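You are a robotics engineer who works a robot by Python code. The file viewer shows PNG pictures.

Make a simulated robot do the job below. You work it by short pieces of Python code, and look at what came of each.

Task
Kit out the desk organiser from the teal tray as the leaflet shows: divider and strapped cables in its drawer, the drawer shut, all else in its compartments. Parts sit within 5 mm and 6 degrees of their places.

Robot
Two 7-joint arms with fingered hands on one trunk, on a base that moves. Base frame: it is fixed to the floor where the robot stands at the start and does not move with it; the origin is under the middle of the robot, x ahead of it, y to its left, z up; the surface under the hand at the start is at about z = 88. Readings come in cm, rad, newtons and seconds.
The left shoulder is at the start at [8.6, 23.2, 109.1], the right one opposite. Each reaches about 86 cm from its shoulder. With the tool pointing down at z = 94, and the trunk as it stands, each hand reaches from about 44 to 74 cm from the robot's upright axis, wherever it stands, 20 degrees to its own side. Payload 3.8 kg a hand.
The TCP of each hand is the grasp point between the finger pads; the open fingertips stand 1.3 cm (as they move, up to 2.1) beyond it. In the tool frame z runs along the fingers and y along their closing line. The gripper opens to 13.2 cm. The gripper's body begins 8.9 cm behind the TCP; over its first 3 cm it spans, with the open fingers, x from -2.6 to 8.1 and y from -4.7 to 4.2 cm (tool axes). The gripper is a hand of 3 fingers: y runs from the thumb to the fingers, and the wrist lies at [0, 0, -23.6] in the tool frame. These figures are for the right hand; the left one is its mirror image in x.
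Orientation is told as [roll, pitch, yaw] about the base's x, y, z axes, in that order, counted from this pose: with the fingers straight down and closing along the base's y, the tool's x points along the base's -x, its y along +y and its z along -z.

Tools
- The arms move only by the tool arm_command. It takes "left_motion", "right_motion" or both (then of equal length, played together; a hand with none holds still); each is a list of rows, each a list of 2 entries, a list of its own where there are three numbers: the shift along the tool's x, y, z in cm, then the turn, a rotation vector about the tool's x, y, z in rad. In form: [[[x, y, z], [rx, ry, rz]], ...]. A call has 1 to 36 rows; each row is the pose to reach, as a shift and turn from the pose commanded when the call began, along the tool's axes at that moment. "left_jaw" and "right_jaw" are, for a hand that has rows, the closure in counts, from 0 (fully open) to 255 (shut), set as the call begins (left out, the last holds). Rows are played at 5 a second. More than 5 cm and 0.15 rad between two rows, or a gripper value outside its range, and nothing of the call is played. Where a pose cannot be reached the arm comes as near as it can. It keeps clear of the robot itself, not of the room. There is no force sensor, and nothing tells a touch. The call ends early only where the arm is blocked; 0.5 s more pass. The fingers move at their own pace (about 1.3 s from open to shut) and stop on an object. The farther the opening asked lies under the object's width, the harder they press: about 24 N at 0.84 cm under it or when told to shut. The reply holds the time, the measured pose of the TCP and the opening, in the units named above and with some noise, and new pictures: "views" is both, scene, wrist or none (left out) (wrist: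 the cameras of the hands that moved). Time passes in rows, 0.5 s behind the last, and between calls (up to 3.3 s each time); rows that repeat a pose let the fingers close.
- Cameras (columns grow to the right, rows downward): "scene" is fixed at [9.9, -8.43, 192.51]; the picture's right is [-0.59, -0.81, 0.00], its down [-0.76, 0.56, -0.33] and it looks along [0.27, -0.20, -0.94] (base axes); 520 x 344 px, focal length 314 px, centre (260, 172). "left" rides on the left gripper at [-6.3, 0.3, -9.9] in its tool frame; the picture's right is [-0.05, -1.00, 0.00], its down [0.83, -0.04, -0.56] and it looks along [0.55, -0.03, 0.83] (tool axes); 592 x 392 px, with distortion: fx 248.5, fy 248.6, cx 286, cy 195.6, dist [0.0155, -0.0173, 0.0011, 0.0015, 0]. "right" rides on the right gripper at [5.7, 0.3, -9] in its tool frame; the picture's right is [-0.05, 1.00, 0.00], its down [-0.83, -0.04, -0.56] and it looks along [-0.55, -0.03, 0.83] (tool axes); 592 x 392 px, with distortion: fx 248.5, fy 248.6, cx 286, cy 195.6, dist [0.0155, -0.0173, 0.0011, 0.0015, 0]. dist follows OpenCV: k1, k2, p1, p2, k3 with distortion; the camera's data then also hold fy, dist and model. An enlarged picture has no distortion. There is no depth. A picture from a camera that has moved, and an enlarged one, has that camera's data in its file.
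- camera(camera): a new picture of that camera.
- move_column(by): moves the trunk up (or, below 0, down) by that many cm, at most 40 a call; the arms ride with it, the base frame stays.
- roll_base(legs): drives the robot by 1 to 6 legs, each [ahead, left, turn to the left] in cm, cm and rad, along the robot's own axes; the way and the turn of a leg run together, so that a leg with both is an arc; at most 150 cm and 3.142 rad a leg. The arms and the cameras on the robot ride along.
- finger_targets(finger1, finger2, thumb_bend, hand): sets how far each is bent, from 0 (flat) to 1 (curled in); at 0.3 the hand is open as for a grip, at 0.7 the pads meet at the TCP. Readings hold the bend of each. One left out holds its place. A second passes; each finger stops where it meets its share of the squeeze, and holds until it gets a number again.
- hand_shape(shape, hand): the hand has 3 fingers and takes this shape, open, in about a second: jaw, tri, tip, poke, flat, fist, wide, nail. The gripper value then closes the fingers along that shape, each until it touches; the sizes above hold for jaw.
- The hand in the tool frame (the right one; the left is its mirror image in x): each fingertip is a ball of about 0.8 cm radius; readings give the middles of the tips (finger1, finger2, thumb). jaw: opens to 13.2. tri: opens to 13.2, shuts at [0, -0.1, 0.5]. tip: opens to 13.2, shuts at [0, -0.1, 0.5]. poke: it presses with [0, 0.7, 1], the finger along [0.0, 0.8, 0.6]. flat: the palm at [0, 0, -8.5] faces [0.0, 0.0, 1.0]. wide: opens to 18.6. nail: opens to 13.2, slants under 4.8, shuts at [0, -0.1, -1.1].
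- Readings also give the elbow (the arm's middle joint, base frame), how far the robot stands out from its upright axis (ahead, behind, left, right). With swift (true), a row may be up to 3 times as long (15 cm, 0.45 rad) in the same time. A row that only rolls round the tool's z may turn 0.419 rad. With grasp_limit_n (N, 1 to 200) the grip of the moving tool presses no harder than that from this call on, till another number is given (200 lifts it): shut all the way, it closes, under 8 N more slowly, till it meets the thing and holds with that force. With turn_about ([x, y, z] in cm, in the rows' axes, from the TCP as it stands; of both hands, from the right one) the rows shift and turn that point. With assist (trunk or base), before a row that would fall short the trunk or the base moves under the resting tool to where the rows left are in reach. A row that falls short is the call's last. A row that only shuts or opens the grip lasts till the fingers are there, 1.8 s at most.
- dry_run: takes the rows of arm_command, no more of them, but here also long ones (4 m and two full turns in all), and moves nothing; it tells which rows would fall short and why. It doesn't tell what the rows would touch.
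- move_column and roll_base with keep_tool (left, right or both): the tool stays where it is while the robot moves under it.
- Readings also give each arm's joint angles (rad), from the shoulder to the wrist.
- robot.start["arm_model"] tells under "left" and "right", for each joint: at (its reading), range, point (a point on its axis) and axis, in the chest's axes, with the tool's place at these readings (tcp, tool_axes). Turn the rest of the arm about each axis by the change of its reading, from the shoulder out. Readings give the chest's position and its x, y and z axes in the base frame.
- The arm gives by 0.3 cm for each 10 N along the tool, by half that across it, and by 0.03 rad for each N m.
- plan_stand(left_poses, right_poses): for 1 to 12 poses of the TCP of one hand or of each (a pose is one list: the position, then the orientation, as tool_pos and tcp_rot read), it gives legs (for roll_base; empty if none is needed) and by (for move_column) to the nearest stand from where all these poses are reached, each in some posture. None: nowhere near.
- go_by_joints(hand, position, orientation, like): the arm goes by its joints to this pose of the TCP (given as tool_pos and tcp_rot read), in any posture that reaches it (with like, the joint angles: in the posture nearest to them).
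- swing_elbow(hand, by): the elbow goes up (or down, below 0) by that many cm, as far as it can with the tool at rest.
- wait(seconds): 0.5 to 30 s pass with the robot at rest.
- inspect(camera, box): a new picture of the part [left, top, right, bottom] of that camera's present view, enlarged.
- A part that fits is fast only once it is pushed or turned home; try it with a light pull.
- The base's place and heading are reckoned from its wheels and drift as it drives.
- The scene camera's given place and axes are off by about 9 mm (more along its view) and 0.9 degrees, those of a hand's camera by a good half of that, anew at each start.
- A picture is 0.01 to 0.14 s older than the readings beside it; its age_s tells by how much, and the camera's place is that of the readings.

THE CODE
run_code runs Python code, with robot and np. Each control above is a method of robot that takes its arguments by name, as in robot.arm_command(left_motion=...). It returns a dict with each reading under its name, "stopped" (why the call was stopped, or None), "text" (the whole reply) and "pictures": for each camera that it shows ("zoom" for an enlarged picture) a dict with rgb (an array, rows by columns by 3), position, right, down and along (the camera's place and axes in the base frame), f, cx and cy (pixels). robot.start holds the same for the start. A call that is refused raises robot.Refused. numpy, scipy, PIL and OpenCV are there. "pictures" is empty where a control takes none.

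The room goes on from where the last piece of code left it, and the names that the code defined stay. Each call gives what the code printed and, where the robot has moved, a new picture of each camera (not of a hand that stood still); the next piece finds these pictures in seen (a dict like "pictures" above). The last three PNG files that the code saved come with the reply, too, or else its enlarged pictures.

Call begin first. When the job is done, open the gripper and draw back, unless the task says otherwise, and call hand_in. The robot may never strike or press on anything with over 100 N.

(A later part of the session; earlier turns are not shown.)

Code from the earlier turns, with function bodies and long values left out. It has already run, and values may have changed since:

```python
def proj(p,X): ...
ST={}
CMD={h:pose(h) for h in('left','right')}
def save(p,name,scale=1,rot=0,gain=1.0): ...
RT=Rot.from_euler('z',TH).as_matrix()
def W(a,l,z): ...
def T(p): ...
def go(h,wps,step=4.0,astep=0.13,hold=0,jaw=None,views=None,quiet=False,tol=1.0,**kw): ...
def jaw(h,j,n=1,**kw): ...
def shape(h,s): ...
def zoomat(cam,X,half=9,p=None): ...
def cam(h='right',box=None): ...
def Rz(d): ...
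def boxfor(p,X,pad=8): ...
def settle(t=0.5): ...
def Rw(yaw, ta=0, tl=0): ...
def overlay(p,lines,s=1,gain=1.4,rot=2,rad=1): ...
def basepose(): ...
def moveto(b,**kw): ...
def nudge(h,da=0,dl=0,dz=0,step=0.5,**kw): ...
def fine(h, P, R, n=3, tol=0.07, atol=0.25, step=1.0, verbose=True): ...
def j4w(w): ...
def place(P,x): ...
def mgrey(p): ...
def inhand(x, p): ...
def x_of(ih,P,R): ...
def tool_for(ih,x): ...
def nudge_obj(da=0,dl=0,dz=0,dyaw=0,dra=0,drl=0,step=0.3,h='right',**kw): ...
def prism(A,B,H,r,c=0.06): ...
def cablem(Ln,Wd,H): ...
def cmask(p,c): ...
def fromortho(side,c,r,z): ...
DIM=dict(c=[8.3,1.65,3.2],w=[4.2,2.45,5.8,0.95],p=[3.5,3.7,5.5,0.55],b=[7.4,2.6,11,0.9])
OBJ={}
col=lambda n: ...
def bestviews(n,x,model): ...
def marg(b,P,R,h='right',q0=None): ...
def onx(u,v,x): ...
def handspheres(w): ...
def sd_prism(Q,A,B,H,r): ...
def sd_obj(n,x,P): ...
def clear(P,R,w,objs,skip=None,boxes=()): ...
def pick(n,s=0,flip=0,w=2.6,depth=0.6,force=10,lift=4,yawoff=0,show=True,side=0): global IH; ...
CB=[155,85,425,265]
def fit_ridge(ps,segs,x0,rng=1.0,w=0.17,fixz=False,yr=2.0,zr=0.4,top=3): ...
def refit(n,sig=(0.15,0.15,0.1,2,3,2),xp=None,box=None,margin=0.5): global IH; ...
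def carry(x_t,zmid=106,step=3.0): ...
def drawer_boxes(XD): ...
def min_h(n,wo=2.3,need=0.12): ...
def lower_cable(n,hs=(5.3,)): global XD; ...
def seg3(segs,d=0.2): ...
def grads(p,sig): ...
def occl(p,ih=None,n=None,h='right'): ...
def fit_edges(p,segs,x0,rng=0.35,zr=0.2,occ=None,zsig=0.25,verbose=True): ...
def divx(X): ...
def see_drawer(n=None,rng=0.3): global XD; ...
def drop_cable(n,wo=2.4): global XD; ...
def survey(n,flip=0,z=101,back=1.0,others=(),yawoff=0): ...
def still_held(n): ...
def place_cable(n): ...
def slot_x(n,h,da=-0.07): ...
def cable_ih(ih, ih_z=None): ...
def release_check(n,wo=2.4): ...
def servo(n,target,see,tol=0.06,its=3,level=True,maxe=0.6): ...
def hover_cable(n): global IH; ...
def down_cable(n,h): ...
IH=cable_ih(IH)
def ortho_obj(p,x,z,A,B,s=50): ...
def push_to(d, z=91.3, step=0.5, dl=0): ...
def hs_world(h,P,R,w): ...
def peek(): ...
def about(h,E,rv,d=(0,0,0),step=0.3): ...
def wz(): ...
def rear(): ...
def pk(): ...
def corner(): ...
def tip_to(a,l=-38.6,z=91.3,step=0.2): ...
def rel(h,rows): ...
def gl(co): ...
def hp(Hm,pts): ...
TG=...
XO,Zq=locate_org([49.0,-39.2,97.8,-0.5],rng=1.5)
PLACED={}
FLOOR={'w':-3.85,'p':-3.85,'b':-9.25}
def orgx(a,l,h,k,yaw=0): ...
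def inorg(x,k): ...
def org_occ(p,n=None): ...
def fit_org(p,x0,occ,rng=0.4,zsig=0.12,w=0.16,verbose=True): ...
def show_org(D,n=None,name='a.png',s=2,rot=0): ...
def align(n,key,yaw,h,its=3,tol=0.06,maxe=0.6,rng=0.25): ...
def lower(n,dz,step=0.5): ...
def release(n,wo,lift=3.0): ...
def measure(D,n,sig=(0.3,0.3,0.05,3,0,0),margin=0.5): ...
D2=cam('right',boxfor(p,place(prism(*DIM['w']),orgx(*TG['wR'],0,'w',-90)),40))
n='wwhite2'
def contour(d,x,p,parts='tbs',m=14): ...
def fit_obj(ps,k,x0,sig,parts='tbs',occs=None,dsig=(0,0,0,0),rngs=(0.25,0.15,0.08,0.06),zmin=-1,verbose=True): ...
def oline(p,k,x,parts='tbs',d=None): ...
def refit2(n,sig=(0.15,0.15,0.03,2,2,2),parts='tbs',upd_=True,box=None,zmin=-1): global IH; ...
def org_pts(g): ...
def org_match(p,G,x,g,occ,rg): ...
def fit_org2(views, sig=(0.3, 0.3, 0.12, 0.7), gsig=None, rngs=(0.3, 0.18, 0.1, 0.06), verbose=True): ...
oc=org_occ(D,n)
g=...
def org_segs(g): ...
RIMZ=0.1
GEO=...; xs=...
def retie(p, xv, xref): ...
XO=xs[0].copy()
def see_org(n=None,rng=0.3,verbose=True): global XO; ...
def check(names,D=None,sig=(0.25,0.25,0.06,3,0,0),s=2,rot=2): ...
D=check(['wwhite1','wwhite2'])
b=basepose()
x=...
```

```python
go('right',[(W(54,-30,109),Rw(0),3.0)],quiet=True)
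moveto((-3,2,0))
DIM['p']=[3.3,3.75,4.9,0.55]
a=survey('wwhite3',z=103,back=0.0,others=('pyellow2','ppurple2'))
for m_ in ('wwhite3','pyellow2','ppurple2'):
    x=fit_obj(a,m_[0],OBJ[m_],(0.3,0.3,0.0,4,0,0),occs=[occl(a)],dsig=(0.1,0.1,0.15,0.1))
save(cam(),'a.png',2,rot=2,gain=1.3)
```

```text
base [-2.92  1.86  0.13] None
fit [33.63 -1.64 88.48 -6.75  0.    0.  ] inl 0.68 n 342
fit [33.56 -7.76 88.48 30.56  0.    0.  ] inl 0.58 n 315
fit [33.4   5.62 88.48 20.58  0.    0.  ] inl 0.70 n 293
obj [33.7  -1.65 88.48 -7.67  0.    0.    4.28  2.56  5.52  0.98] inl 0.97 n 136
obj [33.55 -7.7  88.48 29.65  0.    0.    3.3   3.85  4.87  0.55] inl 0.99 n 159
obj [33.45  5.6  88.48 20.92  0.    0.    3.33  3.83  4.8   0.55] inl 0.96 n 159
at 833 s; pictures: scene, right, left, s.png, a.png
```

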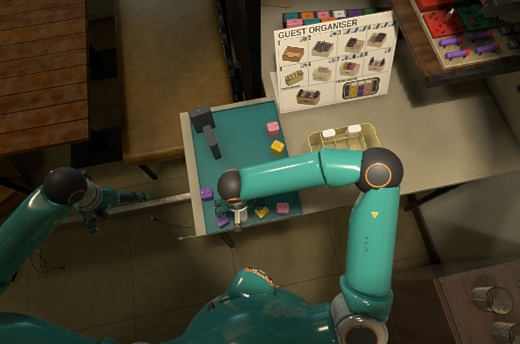

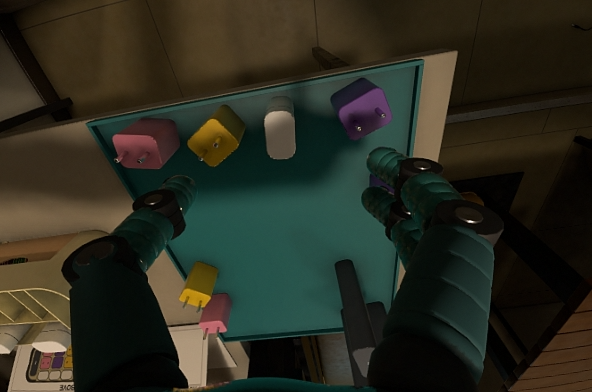

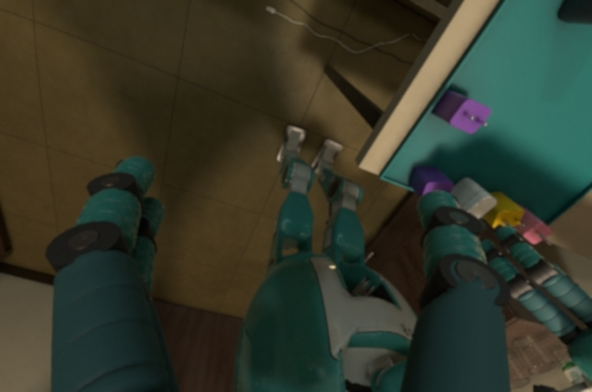

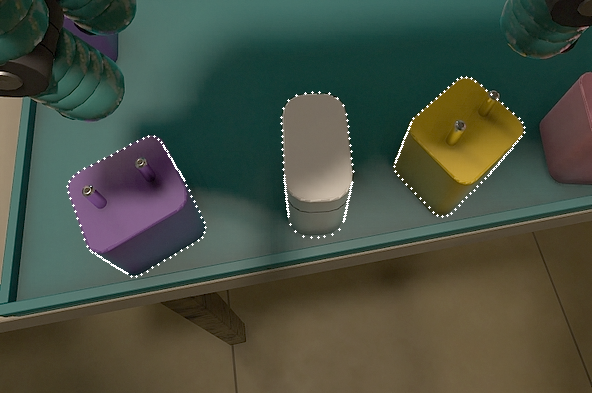

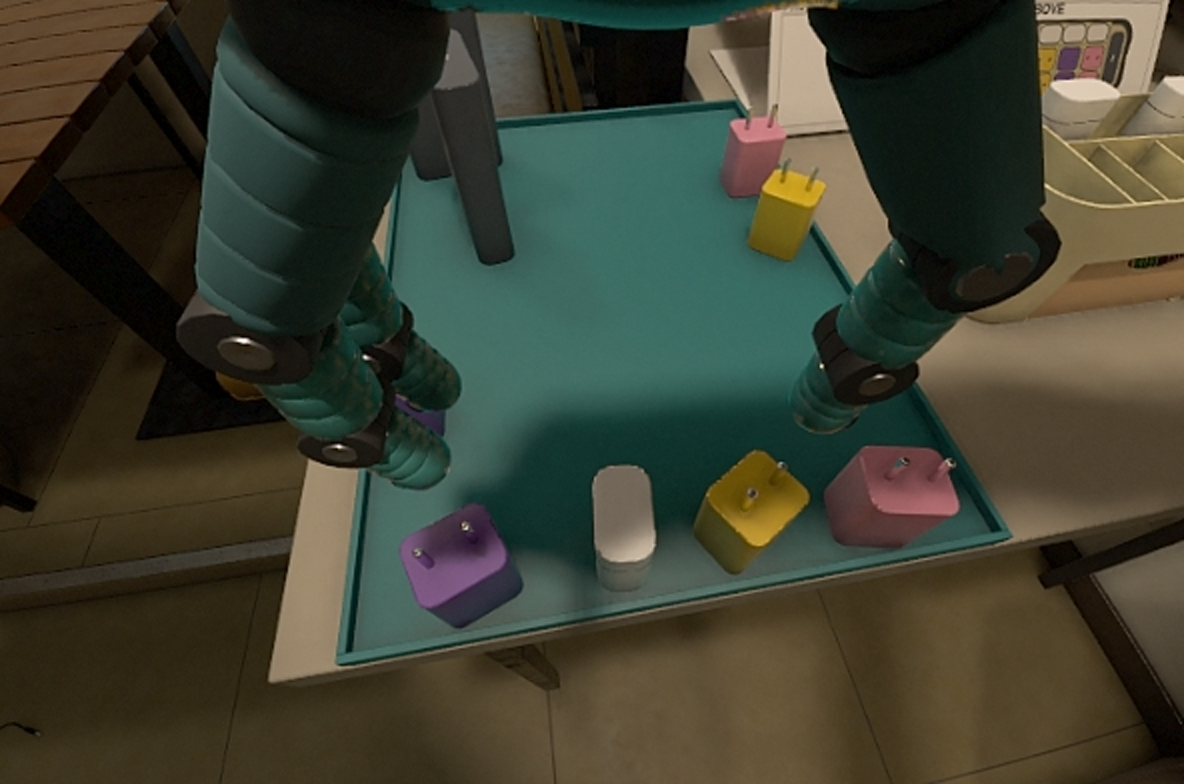

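```python
DIM['p']=[3.3,3.82,4.87,0.55]; DIM['w']=[4.25,2.56,5.7,0.98]; FLOOR['w']=FLOOR['p']=-4.07
OBJ['wwhite3']=np.array([33.68,-1.65,88.48,-7.5]); OBJ['pyellow2']=np.array([33.55,-7.7,88.48,29.7]); OBJ['ppurple2']=np.array([33.45,5.6,88.48,20.9])
OBJ['ppink2']=fit_obj(a,'p',[33.3,-14.5,88.48,-11],(0.5,0.5,0,4,0,0),occs=[occl(a)],rngs=(0.5,0.3,0.15,0.08))[:4]
def pick(n,s=0,flip=0,w=2.6,depth=0.6,force=10,lift=4,yawoff=0,side=0,lean=None,minclear=0.1):
    global IH
    x=OBJ[n]; k=n[0]; H=DIM[k][2]; R=Rw(x[3]+flip+yawoff); P=place([[s,side,H-depth+0.45]],x)[0]
    cl=clear(P,R,w,OBJ,n); print('clear',cl,end=' ')
    if cl[0]<minclear: raise RuntimeError('too tight')
    go('right',[(P+[0,0,max(5.0,T(CMD['right'][0])[2]-P[2])],R),(P+[0,0,4.5],R)],jaw=j4w(w),hold=1,quiet=True,grasp_limit_n=force)
    fine('right',P+[0,0,3.0],R,tol=0.1,atol=0.5,verbose=False)
    a=cam('right',CB if k!='b' else CBB)
    x2=fit_obj(a,k,x[:4],(0.3,0.3,0.06,2,0,0),occs=[occl(a)],rngs=(0.35,0.2,0.1,0.06))
    P2=place([[s,side,H-depth+0.45]],x2[:4])[0]; d=P2+[0,0,3.0]-a['tp']
    if np.linalg.norm(d)>0.6: print('big shift',T(d)); save(overlay(a,[(oline(a,k,x2),(0,255,255))],2,1.5,2),'a.png'); raise RuntimeError('shift')
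    pc,Rc=CMD['right']; Rc=Rz(np.clip(x2[3]-x[3],-3,3))@Rc
    go('right',[(pc+d+[0,0,-1.0],Rc),(pc+d+[0,0,-3.0],Rc)],step=0.8,quiet=True); settle()
    b=cam('right',CB if k!='b' else CBB); xb=fit_obj(b,k,x2,(0.15,0.15,0.12,1.5,0,0),occs=[occl(b)],verbose=False); ih0=inhand(xb,b); e=ih0[0][2]-(H-depth+0.45); print('before grip',ih0[0],'depth %.2f'%(depth-e))
    if abs(e)>0.12: nudge('right',0,0,-np.clip(e,-0.35,0.35),step=0.3,quiet=True); settle(); b=cam('right',CB if k!='b' else CBB); xb=fit_obj(b,k,xb,(0.15,0.15,0.1,1.5,0,0),occs=[occl(b)],verbose=False); ih0=inhand(xb,b); print('now',ih0[0])
    jaw('right',255,7,quiet=True); print('w',ST['right_gripper_width'],ST['right_fingertips'])
    nudge('right',0,0,lift,step=0.8,quiet=True); settle()
    c=cam('right',CB if k!='b' else CBB); xp=x_of(ih0,c['tp'],c['tR'])
    x3=fit_obj(c,k,xp,(0.2,0.2,0.1,3,3,3),rngs=(0.35,0.2,0.1,0.06)); IH=inhand(x3,c); print('moved in hand',x3-xp,'IH',IH[0],'depth %.2f'%(H+0.45-IH[0][2]))
    save(np.hstack([overlay(q,[(oline(q,k,xx),(0,255,255))],1,1.5,2)[:392] for q,xx in((b,xb),(c,x3))]),'a.png',1.2)
    OBJ.pop(n); return x3
CBB=[120,60,460,285]
n='wwhite3'
x=OBJ[n]
for w in (3.4,3.8): print(w,clear(place([[0,0,5.5]],x)[0],Rw(x[3]),w,OBJ,n))
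x3=pick(n,w=3.6,depth=0.6,force=10,lift=3)
```

```text
obj [ 33.11 -14.63  88.48 -11.98   0.     0.  ] inl 1.00 n 56
3.4 (0.48, 'pyellow2')
3.8 (0.33, 'pyellow2')
clear (0.43, 'pyellow2') obj [33.58 -1.7  88.41 -7.62  0.    0.  ] inl 0.92 n 129
before grip [-0.18  0.02  5.67] depth 0.48
now [-0.18  0.01  5.56]
w 2.27 [[1.16, 1.9, 0.5], [-1.21, 1.79, 0.49], [0.02, -1.88, 0.41]]
obj [33.78 -1.84 91.38 -9.25  0.16 -1.26] inl 0.86 n 130
moved in hand [ 0.07 -0.12  0.07 -1.2   0.18 -1.31] IH [-0.26 -0.1   5.49] depth 0.66
at 844 s; pictures: scene, right, a.png
```

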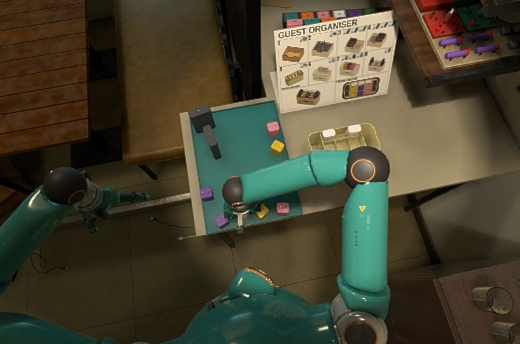

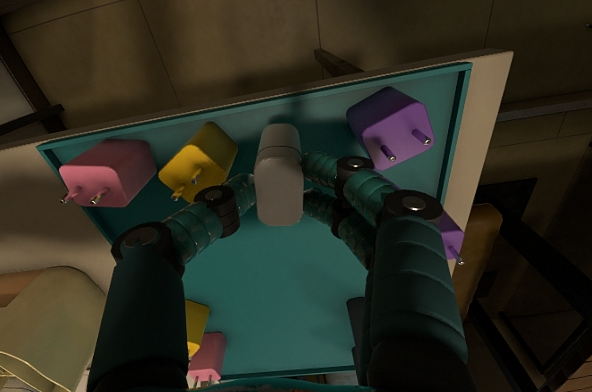

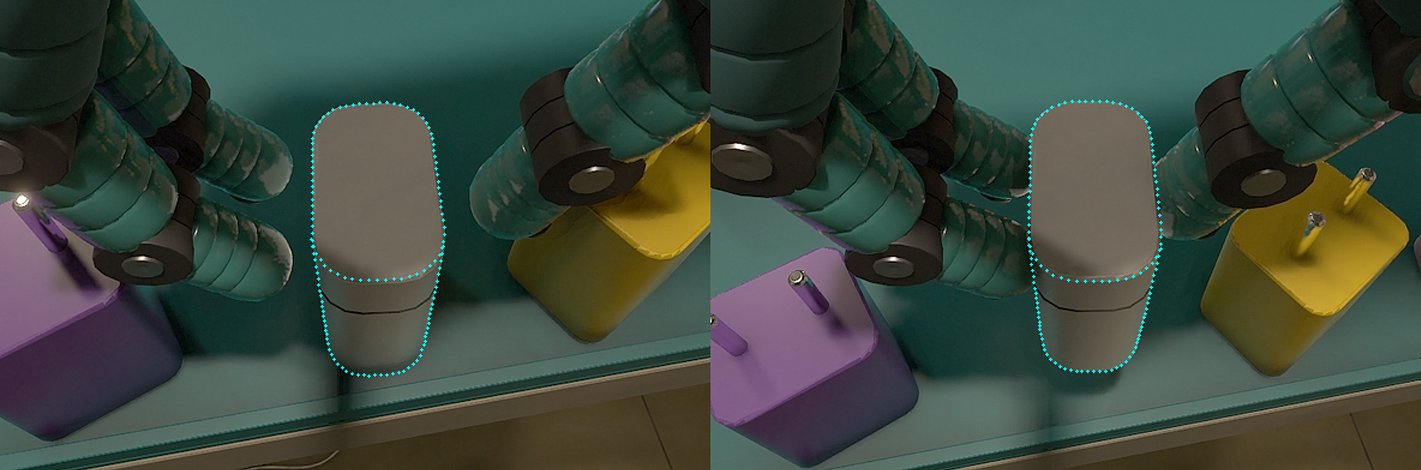

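```python
XO[:2]+=[0.35,-0.1]
nudge('right',0,0,4,step=1.5,quiet=True)
carry(orgx(3.72,0,7.5,'w',-90),zmid=108.5)
settle(); D=see_org(n,0.7); D=see_org(n,0.3); c,x=refit2(n,sig=(0.1,0.1,0.1,1.5,1.5,1.5)); print(IH[0])
TG['wM']=(3.72,-0.02)
D=align(n,'wM',-90,6.15)
def rel_check(D,n,names):
    oc=occl(D,IH,n); L_=[]
    for m_ in names:
        k=m_[0]; v=PLACED[m_]; x=fit_obj(D,k,orgx(v[0],v[1],0,k,v[2]),(0.15,0.15,0.03,2,0,0),parts='t',occs=[oc],verbose=False,rngs=(0.2,0.1,0.06)); print(m_,inorg(x,k)[:4]); L_.append((oline(D,k,x,'t'),(255,255,0)))
    x=fit_obj(D,n[0],x_of(IH,D['tp'],D['tR']),(0.1,0.1,0.03,1.5,1.5,1.5),verbose=False,rngs=(0.15,0.08,0.06)); print('held',inorg(x,n[0])); L_.append((oline(D,n[0],x),(0,255,255))); L_.append((place(D['vis'],XO),(255,0,0)))
    return overlay(D,L_,2,1.4,0)
save(rel_check(D,n,['wwhite2']),'a.png'); save(zoomat('scene',W(52,-39.3,100),6),'b.png',2)
```

```text
org2 [array([ 49.09, -39.06,  97.72,  -0.82])]  inl 0.99 n 196
org2 [array([ 49.09, -39.06,  97.72,  -0.83])]  inl 1.00 n 202
in hand [-0.01 -0.02 -0.05  0.08  0.13  0.25] w 2.21
[-0.28 -0.1   5.54]
h 6.2 it 2 at [  3.7   -0.07   6.19 -89.93   0.22   0.35] XO [ 49.09 -38.87  97.7   -0.73]
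wwhite2 [ 3.81  4.39 -0.   91.14]
held [  3.69  -0.07   6.19 -90.06   0.21   0.34]
at 852 s; pictures: scene, right, a.png, b.png
```

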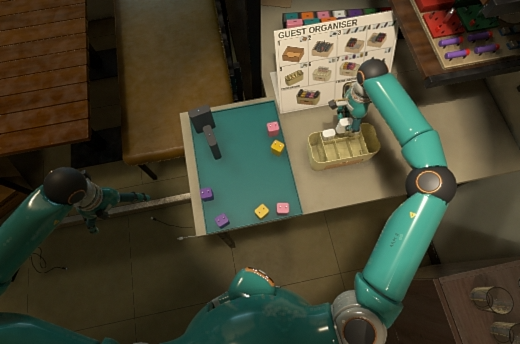

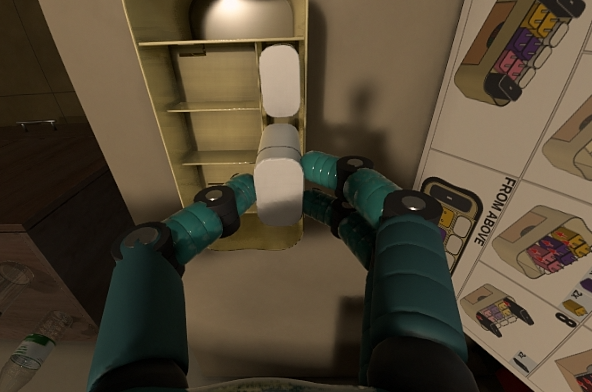

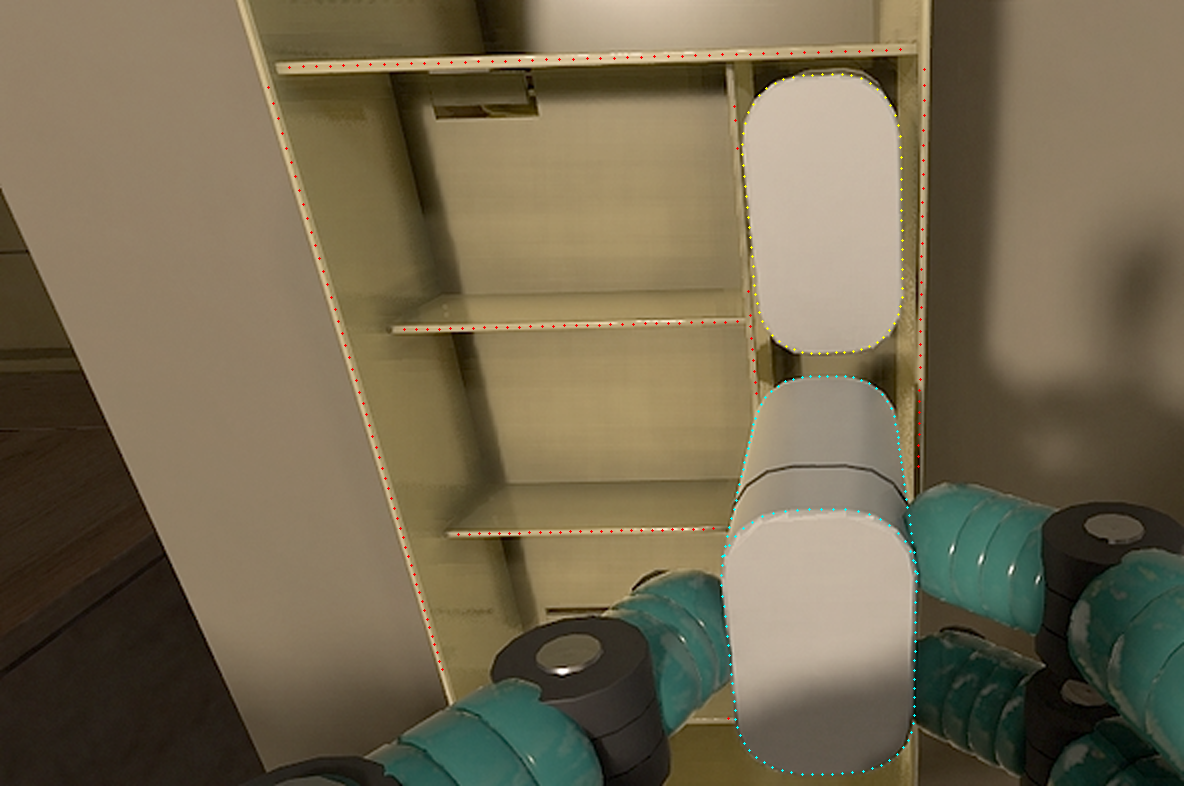

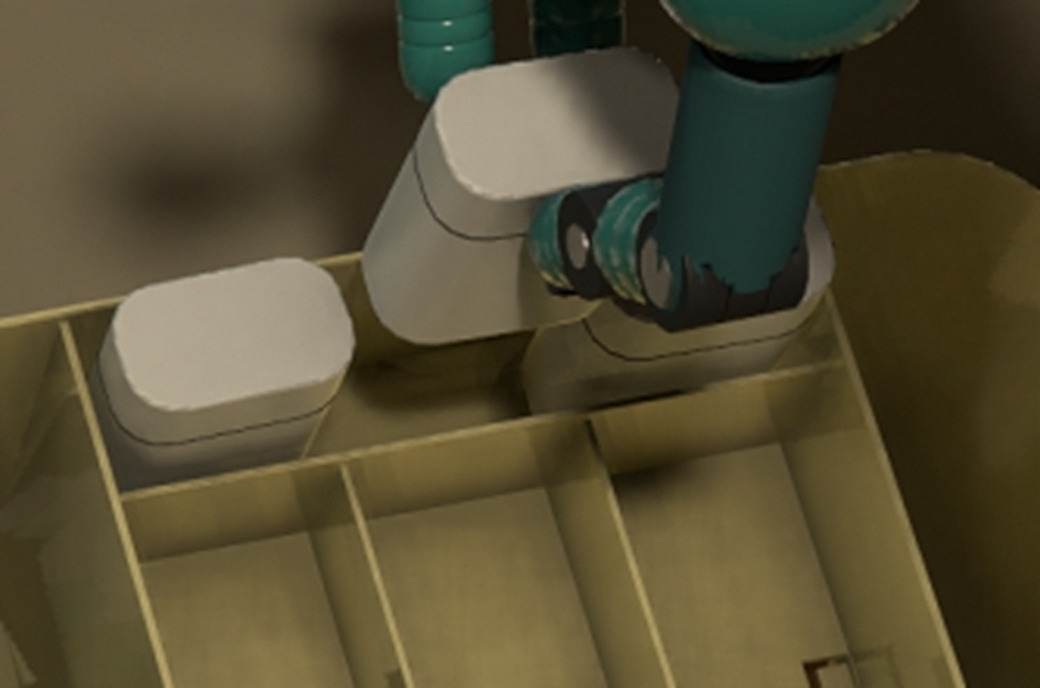

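```python
TG['wM']=(3.72,0.0)
nudge_obj(0.02,0.07,-0.25); D=align(n,'wM',-90,5.95,its=2,tol=0.05)
D=lower(n,0.6,0.2); refit2(n,upd_=False)
save(rel_check(D,n,['wwhite2']),'a.png'); save(zoomat('scene',W(52,-39.3,100),6),'b.png',2)
```

```text
h 6.0 it 1 at [  3.78  -0.01   5.98 -89.87   0.    -0.09] XO [ 49.09 -39.05  97.68  -0.86]
lowered to [  3.7   -0.09   5.29 -89.87   0.07  -0.12] org moved [-0.02  0.01 -0.01 -0.03]
in hand [-0.01 -0.01  0.   -0.32 -0.02  0.02] w 2.21
wwhite2 [ 3.79  4.39  0.   90.81]
held [  3.69  -0.09   5.29 -89.62   0.14  -0.13]
at 856 s; pictures: scene, right, a.png, b.png
```

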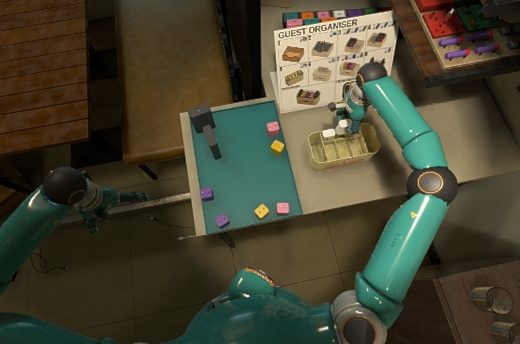

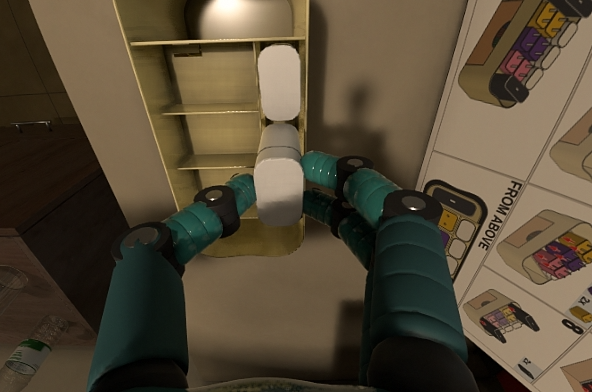

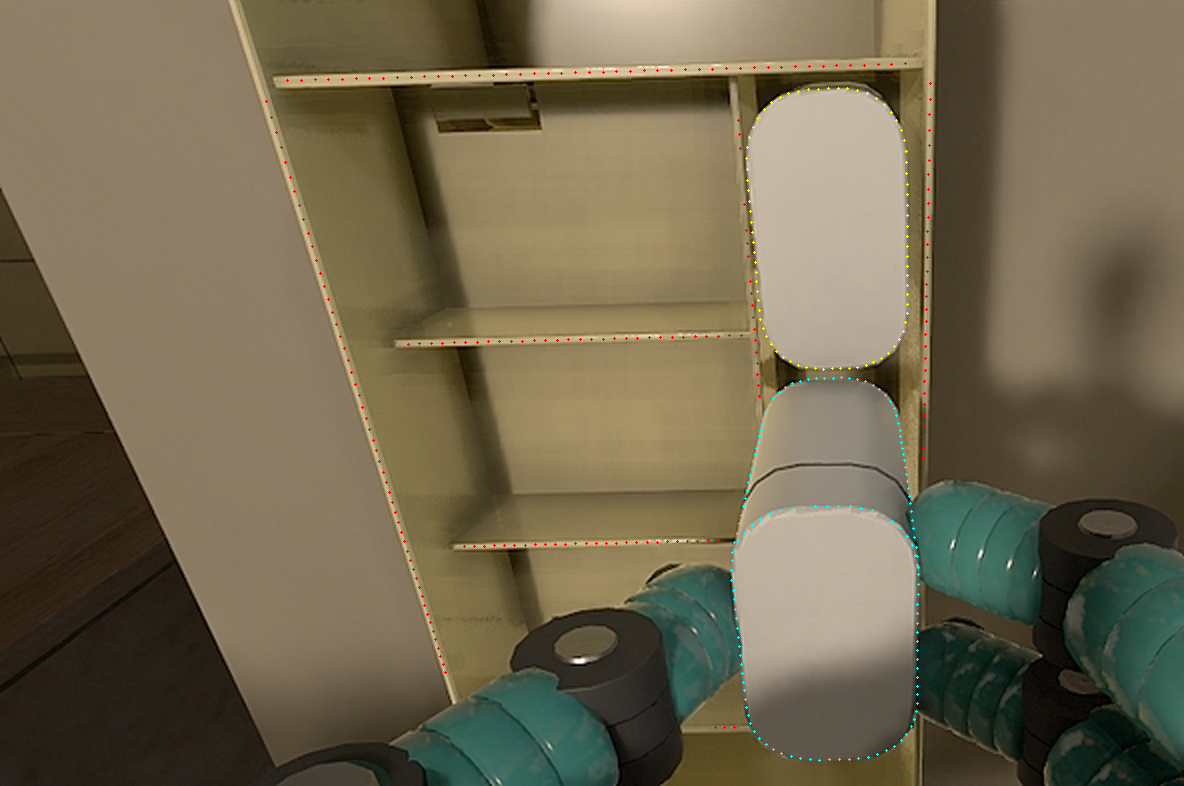

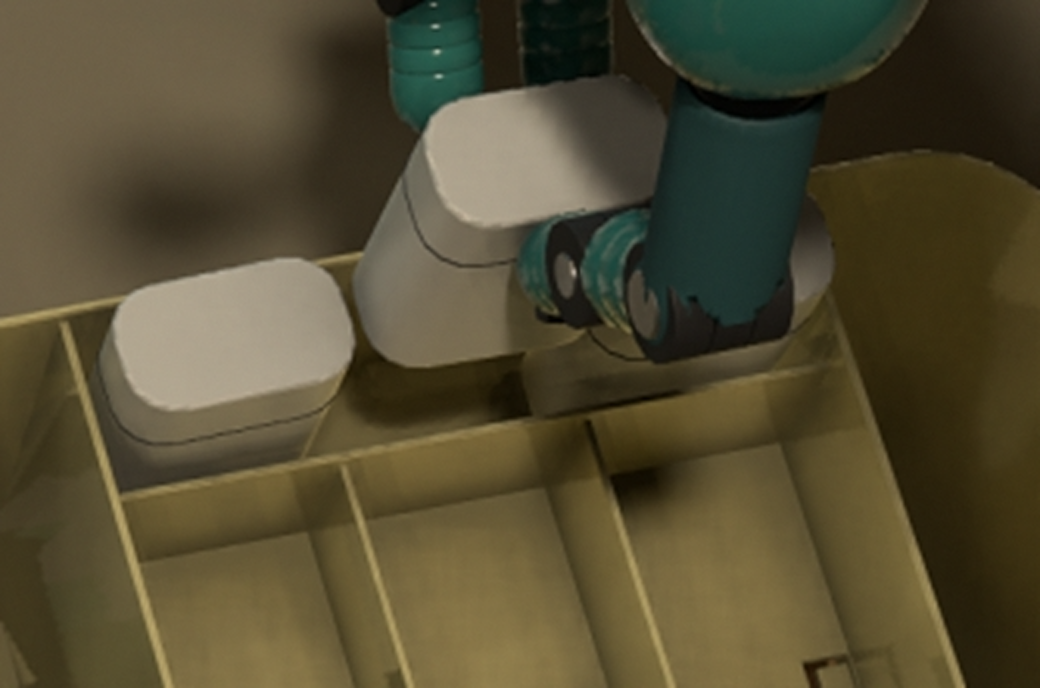

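```python
def guard(n,lim=(0.2,0.2,0.2,3,3,3),parts='t'):
    c=cam('right',CB if n[0]!='b' else CBB); xp=x_of(IH,c['tp'],c['tR'])
    x=fit_obj(c,n[0],xp,(0.15,0.15,0.1,1.5,0.7,0.7),parts,verbose=False); e=x-xp; print('  in hand',e,'w',ST['right_gripper_width'])
    if (np.abs(e)>lim).any(): save(overlay(c,[(oline(c,n[0],x),(0,255,255)),(oline(c,n[0],xp),(255,0,0))],2,1.4,2),'g.png'); raise RuntimeError('moved in hand')
def hnow(D,n): return inorg(x_of(IH,D['tp'],D['tR']),n[0])[2]
nudge_obj(0,0.06,0); D=lower(n,1.9,0.4); guard(n)
D=align(n,'wM',-90,3.3,its=2)
D=lower(n,0.8,0.3); guard(n)
D=lower(n,1.5,0.4); guard(n)
D=lower(n,hnow(D,n)-0.25,0.25); guard(n)
release(n,3.2)
PLACED[n]=(*TG['wM'],-90)
go('right',[(place([[3,-2,7.5]],XO)[0],Rw(-45),2.0),(place([[4,0,7]],XO)[0],Rw(0),2.0)],jaw=j4w(11),quiet=True); settle()
D=check(['wwhite1','wwhite2','wwhite3'])
```

```text
lowered to [  3.74  -0.02   3.41 -89.88  -0.02  -0.1 ] org moved [0.06 0.03 0.04 0.09]
  in hand [ 0.01 -0.01  0.01 -0.58 -0.17 -0.06] w 2.21
h 3.3 it 0 at [  3.74  -0.02   3.41 -89.87  -0.02  -0.11] XO [ 49.13 -39.    97.7   -0.82]
lowered to [  3.75  -0.1    2.59 -89.88   0.05  -0.13] org moved [ 0.02 -0.03  0.01 -0.04]
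  in hand [-0.01 -0.05 -0.03  0.01 -0.23 -0.14] w 2.21
lowered to [  3.74  -0.07   1.12 -89.81  -0.    -0.1 ] org moved [-0.08 -0.01 -0.01 -0.03]
  in hand [-0.02 -0.03 -0.   -0.48 -0.21 -0.17] w 2.21
lowered to [  3.76   0.05   0.22 -89.8    0.03  -0.08] org moved [-0.02 -0.03  0.01 -0.03]
  in hand [-0.03 -0.03 -0.01 -0.51 -0.16 -0.07] w 2.21
wwhite1 stands at [  3.69  -4.4   -0.04 -90.67]
wwhite2 stands at [ 3.8   4.39 -0.   90.91]
wwhite3 stands at [  3.69   0.08  -0.02 -91.41]
at 870 s; pictures: scene, right, a.png
```

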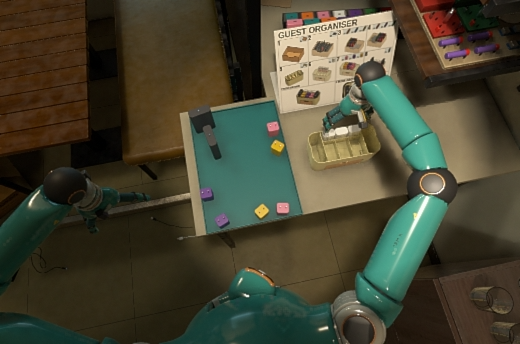

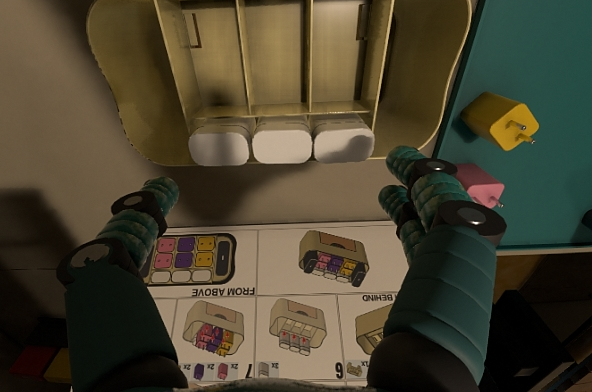

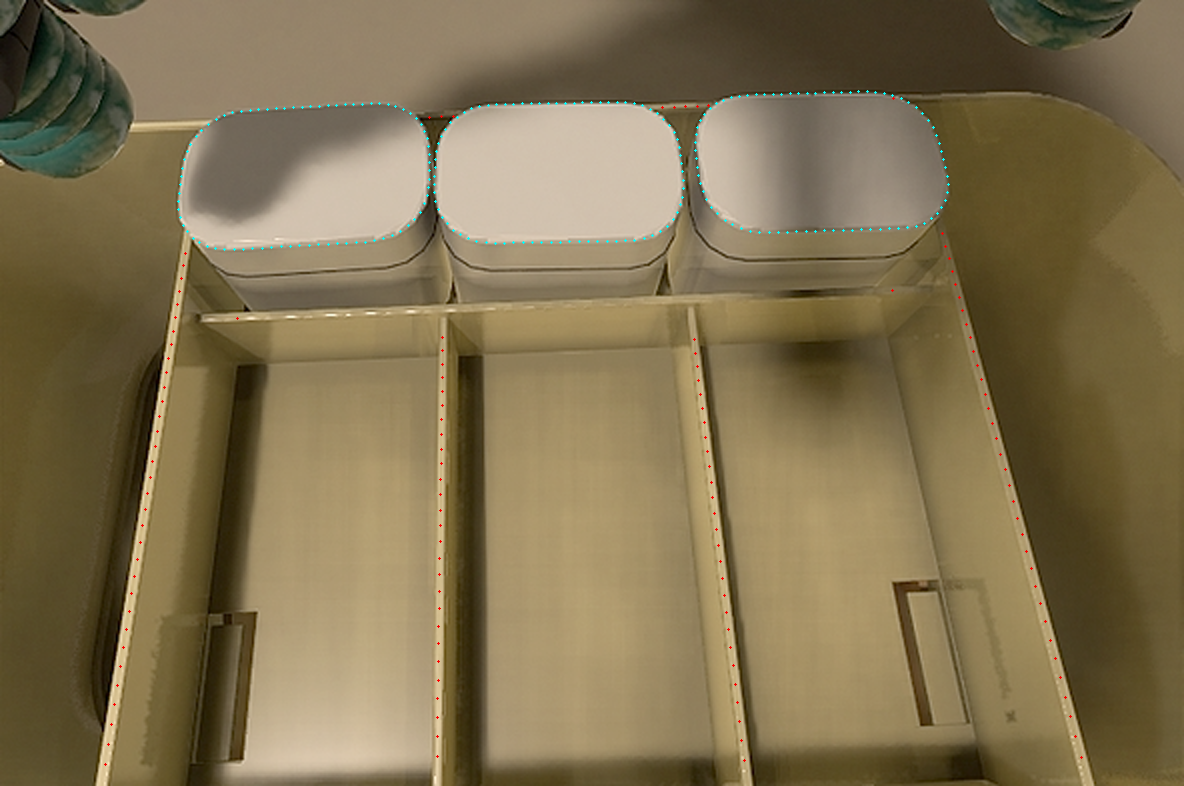

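```python
go('right',[(W(45,-22,106),Rw(0),3.0)],quiet=True)
shape('right','nail'); t=[]
for w in (4.8,3.8,3.0):
    jaw('right',j4w(w),4,quiet=True); settle(); print(w,ST['right_gripper_width'],ST['right_fingertips'],{k:v for k,v in ST.items() if 'right' in k and 'bend' in k})
    t.append(cam('right',CB)['rgb'])
shape('right','jaw'); jaw('right',j4w(3.8),4,quiet=True); settle(); print(ST['right_gripper_width'],ST['right_fingertips']); t.append(cam('right',CB)['rgb'])
save(np.vstack([np.hstack(t[:2]),np.hstack(t[2:])]),'a.png',1.2,gain=1.5)
```

```text
4.8 4.87 [[1.19, 3.21, -1.07], [-1.18, 3.17, -1.03], [-0.03, -3.29, -1.23]] {'right_bend': [0.59, 0.59, 0.42]}
3.8 3.76 [[1.17, 2.68, -1.12], [-1.16, 2.67, -0.93], [-0.05, -2.78, -1.17]] {'right_bend': [0.63, 0.62, 0.45]}
3.0 2.89 [[1.25, 2.29, -1.08], [-1.18, 2.27, -1.13], [-0.03, -2.38, -1.18]] {'right_bend': [0.66, 0.66, 0.5]}
3.89 [[1.22, 2.66, 0.53], [-1.19, 2.59, 0.51], [-0.04, -2.79, 0.44]]
at 884 s; pictures: scene, right, a.png
```

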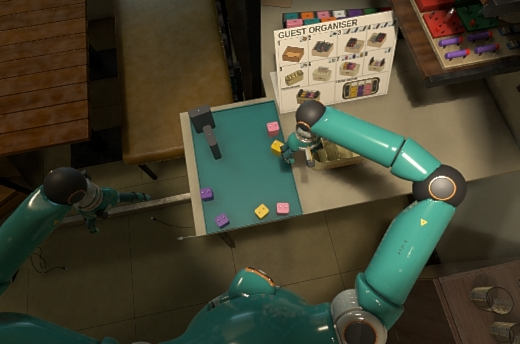

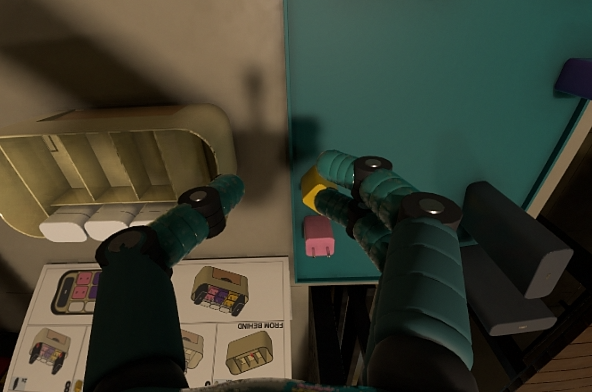

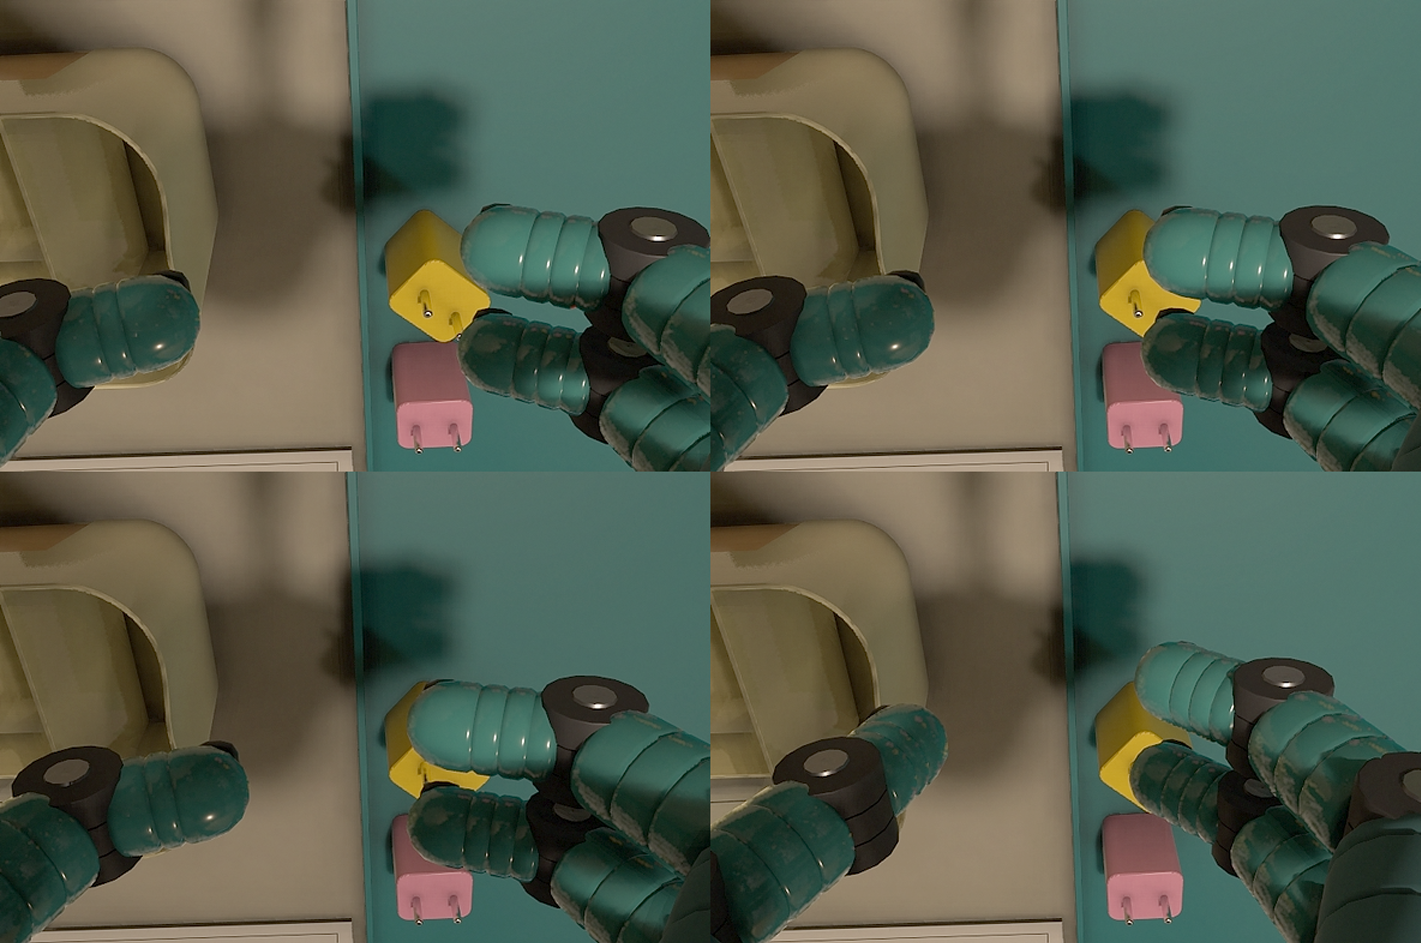

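```python
def org_clear(n,key,yaw,h,w,ih,placed=None):
    placed=PLACED if placed is None else placed
    P,R=tool_for(ih,orgx(*TG[key],h,n[0],yaw)); objs={k:orgx(v[0],v[1],0,k[0],v[2]) for k,v in placed.items() if k!=n}
    def bx(a,l,A,B,top): return (np.r_[T(place([[a,l,-9]],XO)[0]),XO[3]],(A,B,9+top,0.05))
    boxes={'cwL':bx(0,6.78,11,0.16,0),'cwR':bx(0,-6.78,11,0.16,0),'front':bx(-5.51,0,0.18,19,0.12),'back':bx(5.51,0,0.18,19,0.12),'mid':bx(2.17,0,0.16,13.4,-1.02),'dL':bx(-1.65,2.26,7.6,0.16,-1.02),'dR':bx(-1.65,-2.26,7.6,0.16,-1.02),'eL':bx(0,11.3,8,0.4,0.12),'eR':bx(0,-11.3,8,0.4,0.12)}
    return clear(P,R,w,objs,None,boxes)
def rel_h(n,key,yaw,ih,ws=(3.7,4.4),placed=None,m=0.08):
    for h in np.arange(0.05,4,0.05):
        c=min(org_clear(n,key,yaw,h,w,ih,placed) for w in ws)
        if c[0]>=m: return round(h,2),c[1]
def ih_for(k,depth,s=0,yawoff=0):
    R=Rw(yawoff); P=W(s,0,DIM[k][2]-depth+0.45); return R.T@(W(0,0,0)-P),R.T@RT
for order in (['pLB','pRB','pLF','pRF','pMB','pMF'],['pLB','pRB','pMB','pLF','pRF','pMF'],['pMB','pMF','pLB','pRB','pLF','pRF']):
    pl=dict(PLACED); out=[]
    for key in order:
        out.append((key,rel_h('p',key,0,ih_for('p',0.45),placed=pl))); pl[key]=(*TG[key],0)
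    print(out)
b=basepose()
for nn in OBJ:
    x=OBJ[nn]; R=Rw(x[3]); P=place([[0,0,DIM[nn[0]][2]]],x)[0]; print(nn,x,clear(P,R,5.2,OBJ,nn),round(marg(b,P,R)[0],2))
```

```text
[('pLB', (np.float64(0.75), 'cwL')), ('pRB', (np.float64(0.7), 'cwR')), ('pLF', (np.float64(0.75), 'cwL')), ('pRF', (np.float64(0.7), 'cwR')), ('pMB', (np.float64(3.15), 'pRB')), ('pMF', (np.float64(3.15), 'pRF'))]
[('pLB', (np.float64(0.75), 'cwL')), ('pRB', (np.float64(0.7), 'cwR')), ('pMB', (np.float64(3.15), 'pRB')), ('pLF', (np.float64(0.75), 'cwL')), ('pRF', (np.float64(1.05), 'pMB')), ('pMF', (np.float64(3.15), 'pRF'))]
[('pMB', (np.float64(0.05), 'wwhite2')), ('pMF', (np.float64(0.05), 'front')), ('pLB', (np.float64(3.15), 'pMB')), ('pRB', (np.float64(1.6), 'pMB')), ('pLF', (np.float64(3.15), 'pMF')), ('pRF', (np.float64(1.6), 'pMF'))]
ppink1 [ 62.48 -18.05  88.48   0.28] (4.54, 'pyellow1') 0.29
pyellow1 [ 54.34 -17.77  88.48 -41.45] (2.27, 'ppink1') 0.49
ppurple1 [42.91  9.49 88.48  6.01] (6.99, 'ppurple2') 0.51
ppurple2 [33.45  5.6  88.48 20.9 ] (6.18, 'pyellow2') 0.59
pyellow2 [33.55 -7.7  88.48 29.7 ] (1.32, 'ppink2') 0.41
ppink2 [ 33.11 -14.63  88.48 -11.98] (-0.01, 'pyellow2') 0.31
bblack1 [ 69.23   6.74  88.48 -80.4 ] (1.11, 'bblack2') -1
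bblack2 [60.24  3.6  88.48  9.5 ] (5.89, 'bblack1') -1
at 884 s; pictures: none, as the robot has not moved
```

```python
TG['pLB']=(0.24,4.54); TG['pMB']=(0.24,0); TG['pRB']=(0.24,-4.54); TG['pLF']=(-3.33,4.54); TG['pMF']=(-3.33,0); TG['pRF']=(-3.33,-4.54)
pl=dict(PLACED); out=[]
for key in ['pLB','pMB','pRB','pLF','pMF','pRF']:
    out.append((key,rel_h('p',key,0,ih_for('p',0.45),ws=(3.7,4.2),placed=pl))); pl[key]=(*TG[key],0)
print(out)
n='pyellow2'
x=OBJ[n]; go('right',[(W(x[0],x[1],105),Rw(x[3]),3.0)],jaw=j4w(5.2),quiet=True)
x3=pick(n,w=5.2,depth=0.45,force=10,lift=3)
```

```text
[('pLB', (np.float64(0.75), 'cwL')), ('pMB', (np.float64(1.6), 'pLB')), ('pRB', (np.float64(1.6), 'pMB')), ('pLF', (np.float64(0.75), 'cwL')), ('pMF', (np.float64(1.6), 'pLF')), ('pRF', (np.float64(1.6), 'pMF'))]
clear (1.32, 'ppink2') obj [33.48 -7.77 88.5  29.17  0.    0.  ] inl 0.94 n 144
before grip [-0.04  0.04  4.83] depth 0.49
w 3.45 [[1.19, 2.61, 0.48], [-1.23, 2.64, 0.55], [0.0, -2.51, 0.42]]
obj [33.58 -7.82 91.49 29.52  0.02  0.94] inl 0.92 n 140
moved in hand [ 0.02 -0.   -0.07  0.5  -0.01  1.  ] IH [-0.06  0.02  4.9 ] depth 0.42
at 894 s; pictures: scene, right, a.png
```

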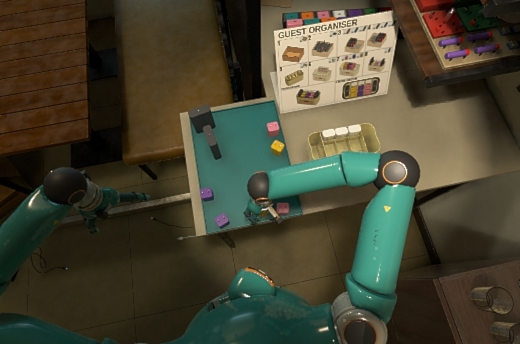

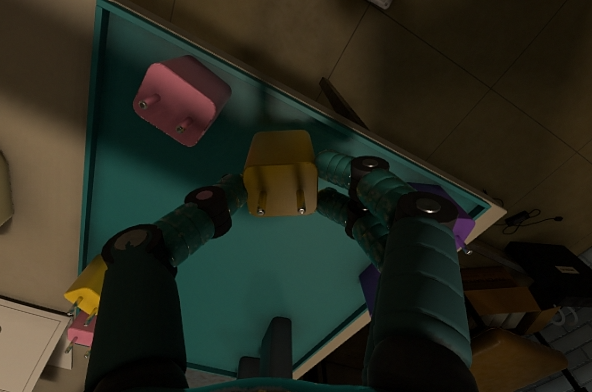

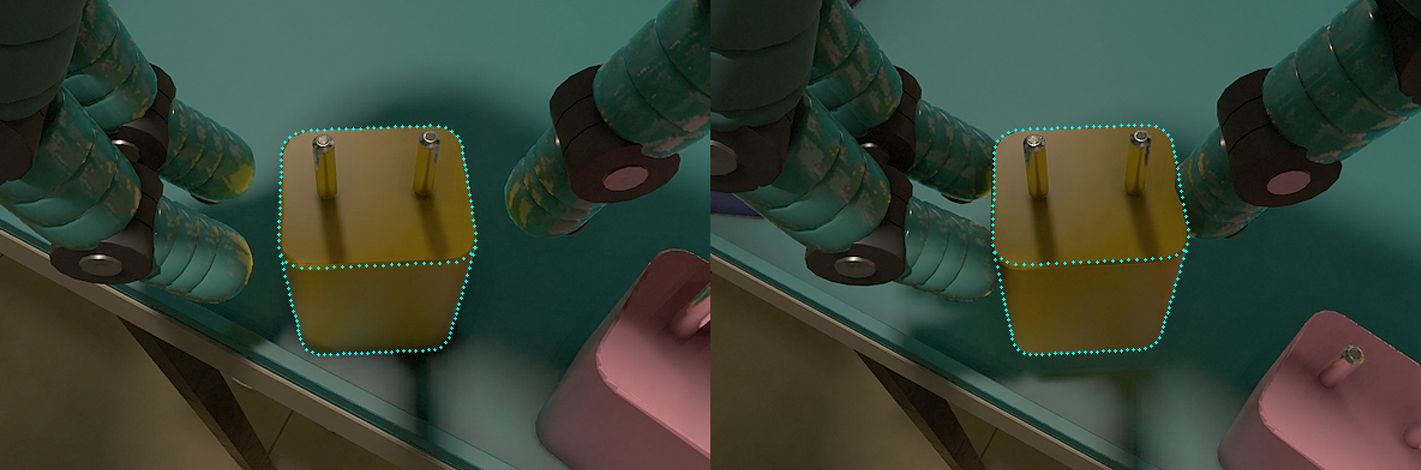

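```python
def bring(n,key,yaw=0,h0=7.5,zmid=108):
    nudge('right',0,0,4,step=1.5,quiet=True)
    carry(orgx(*TG[key],h0,n[0],yaw),zmid=zmid)
    settle(); D=see_org(n,0.6); c,x=refit2(n,sig=(0.12,0.12,0.1,1.5,1.5,1.5),box=CB if n[0]!='b' else CBB); print('IH',IH[0]); return D
def descend(n,key,yaw,stops,ws=(3.7,4.2)):
    hr,why=rel_h(n,key,yaw,IH,ws=ws); print('release at',hr,why)
    D=align(n,key,yaw,stops[0])
    for h in stops[1:]:
        if h<hr+0.4: break
        D=lower(n,hnow(D,n)-h,0.4); guard(n); D=align(n,key,yaw,h,its=2,tol=0.08,maxe=0.35)
    D=lower(n,hnow(D,n)-hr-0.35,0.35); guard(n)
    e=orgx(*TG[key],hr,n[0],yaw)-x_of(IH,D['tp'],D['tR']); e[:2]=np.clip(e[:2],-0.15,0.15)
    nudge_obj(e[0]*0.8,e[1]*0.8,0); D=lower(n,-e[2],0.2); guard(n)
    return D
D=bring(n,'pLB')
D=descend(n,'pLB',0,(6.1,4.5,3.4,2.2))
show_org(D,n,rot=2); save(zoomat('scene',W(50,-36,99),6),'b.png',2)
```

```text
org2 [array([ 49.23, -39.05,  97.75,  -0.7 ])]  inl 0.98 n 169
in hand [ 0.03 -0.    0.    0.1  -0.45 -0.35] w 3.43
IH [-0.09  0.02  4.9 ]
release at 0.75 cwL
h 6.1 it 2 at [ 0.27  4.61  6.05 -0.21  0.28 -0.17] XO [ 49.2  -39.04  97.7   -0.74]
lowered to [ 0.36  4.59  4.48 -0.21  0.31 -0.21] org moved [ 0.01 -0.06  0.1  -0.02]
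  in hand [-0.04 -0.01  0.03  0.34 -0.03  0.25] w 3.43
h 4.5 it 1 at [ 0.25  4.5   4.47  0.26  0.35 -0.2 ] XO [ 49.15 -38.97  97.7   -0.7 ]
lowered to [ 0.28  4.6   3.41  0.28  0.3  -0.21] org moved [ 0.08 -0.13  0.05 -0.02]
  in hand [-0.03 -0.    0.    0.54  0.    0.21] w 3.43
h 3.4 it 0 at [ 0.28  4.6   3.42  0.27  0.3  -0.22] XO [ 49.24 -39.1   97.75  -0.71]
lowered to [ 0.3   4.63  2.21  0.28  0.25 -0.23] org moved [-0.    0.   -0.06  0.01]
  in hand [-0.   -0.05 -0.05  0.16  0.28  0.15] w 3.36
h 2.2 it 1 at [ 0.17  4.55  2.14  0.28 -0.13  0.42] XO [ 49.2  -39.06  97.72  -0.7 ]
lowered to [ 0.19  4.51  1.11  0.28 -0.13  0.44] org moved [ 0.04 -0.13  0.05  0.01]
  in hand [ 0.02 -0.05 -0.03 -0.37  0.03 -0.17] w 3.32
lowered to [ 0.2   4.49  0.78  0.28 -0.17  0.41] org moved [-0.02  0.09 -0.06 -0.02]
  in hand [ 0.02 -0.05 -0.03 -0.33  0.08 -0.1 ] w 3.32
at 914 s; pictures: scene, right, a.png, b.png
```

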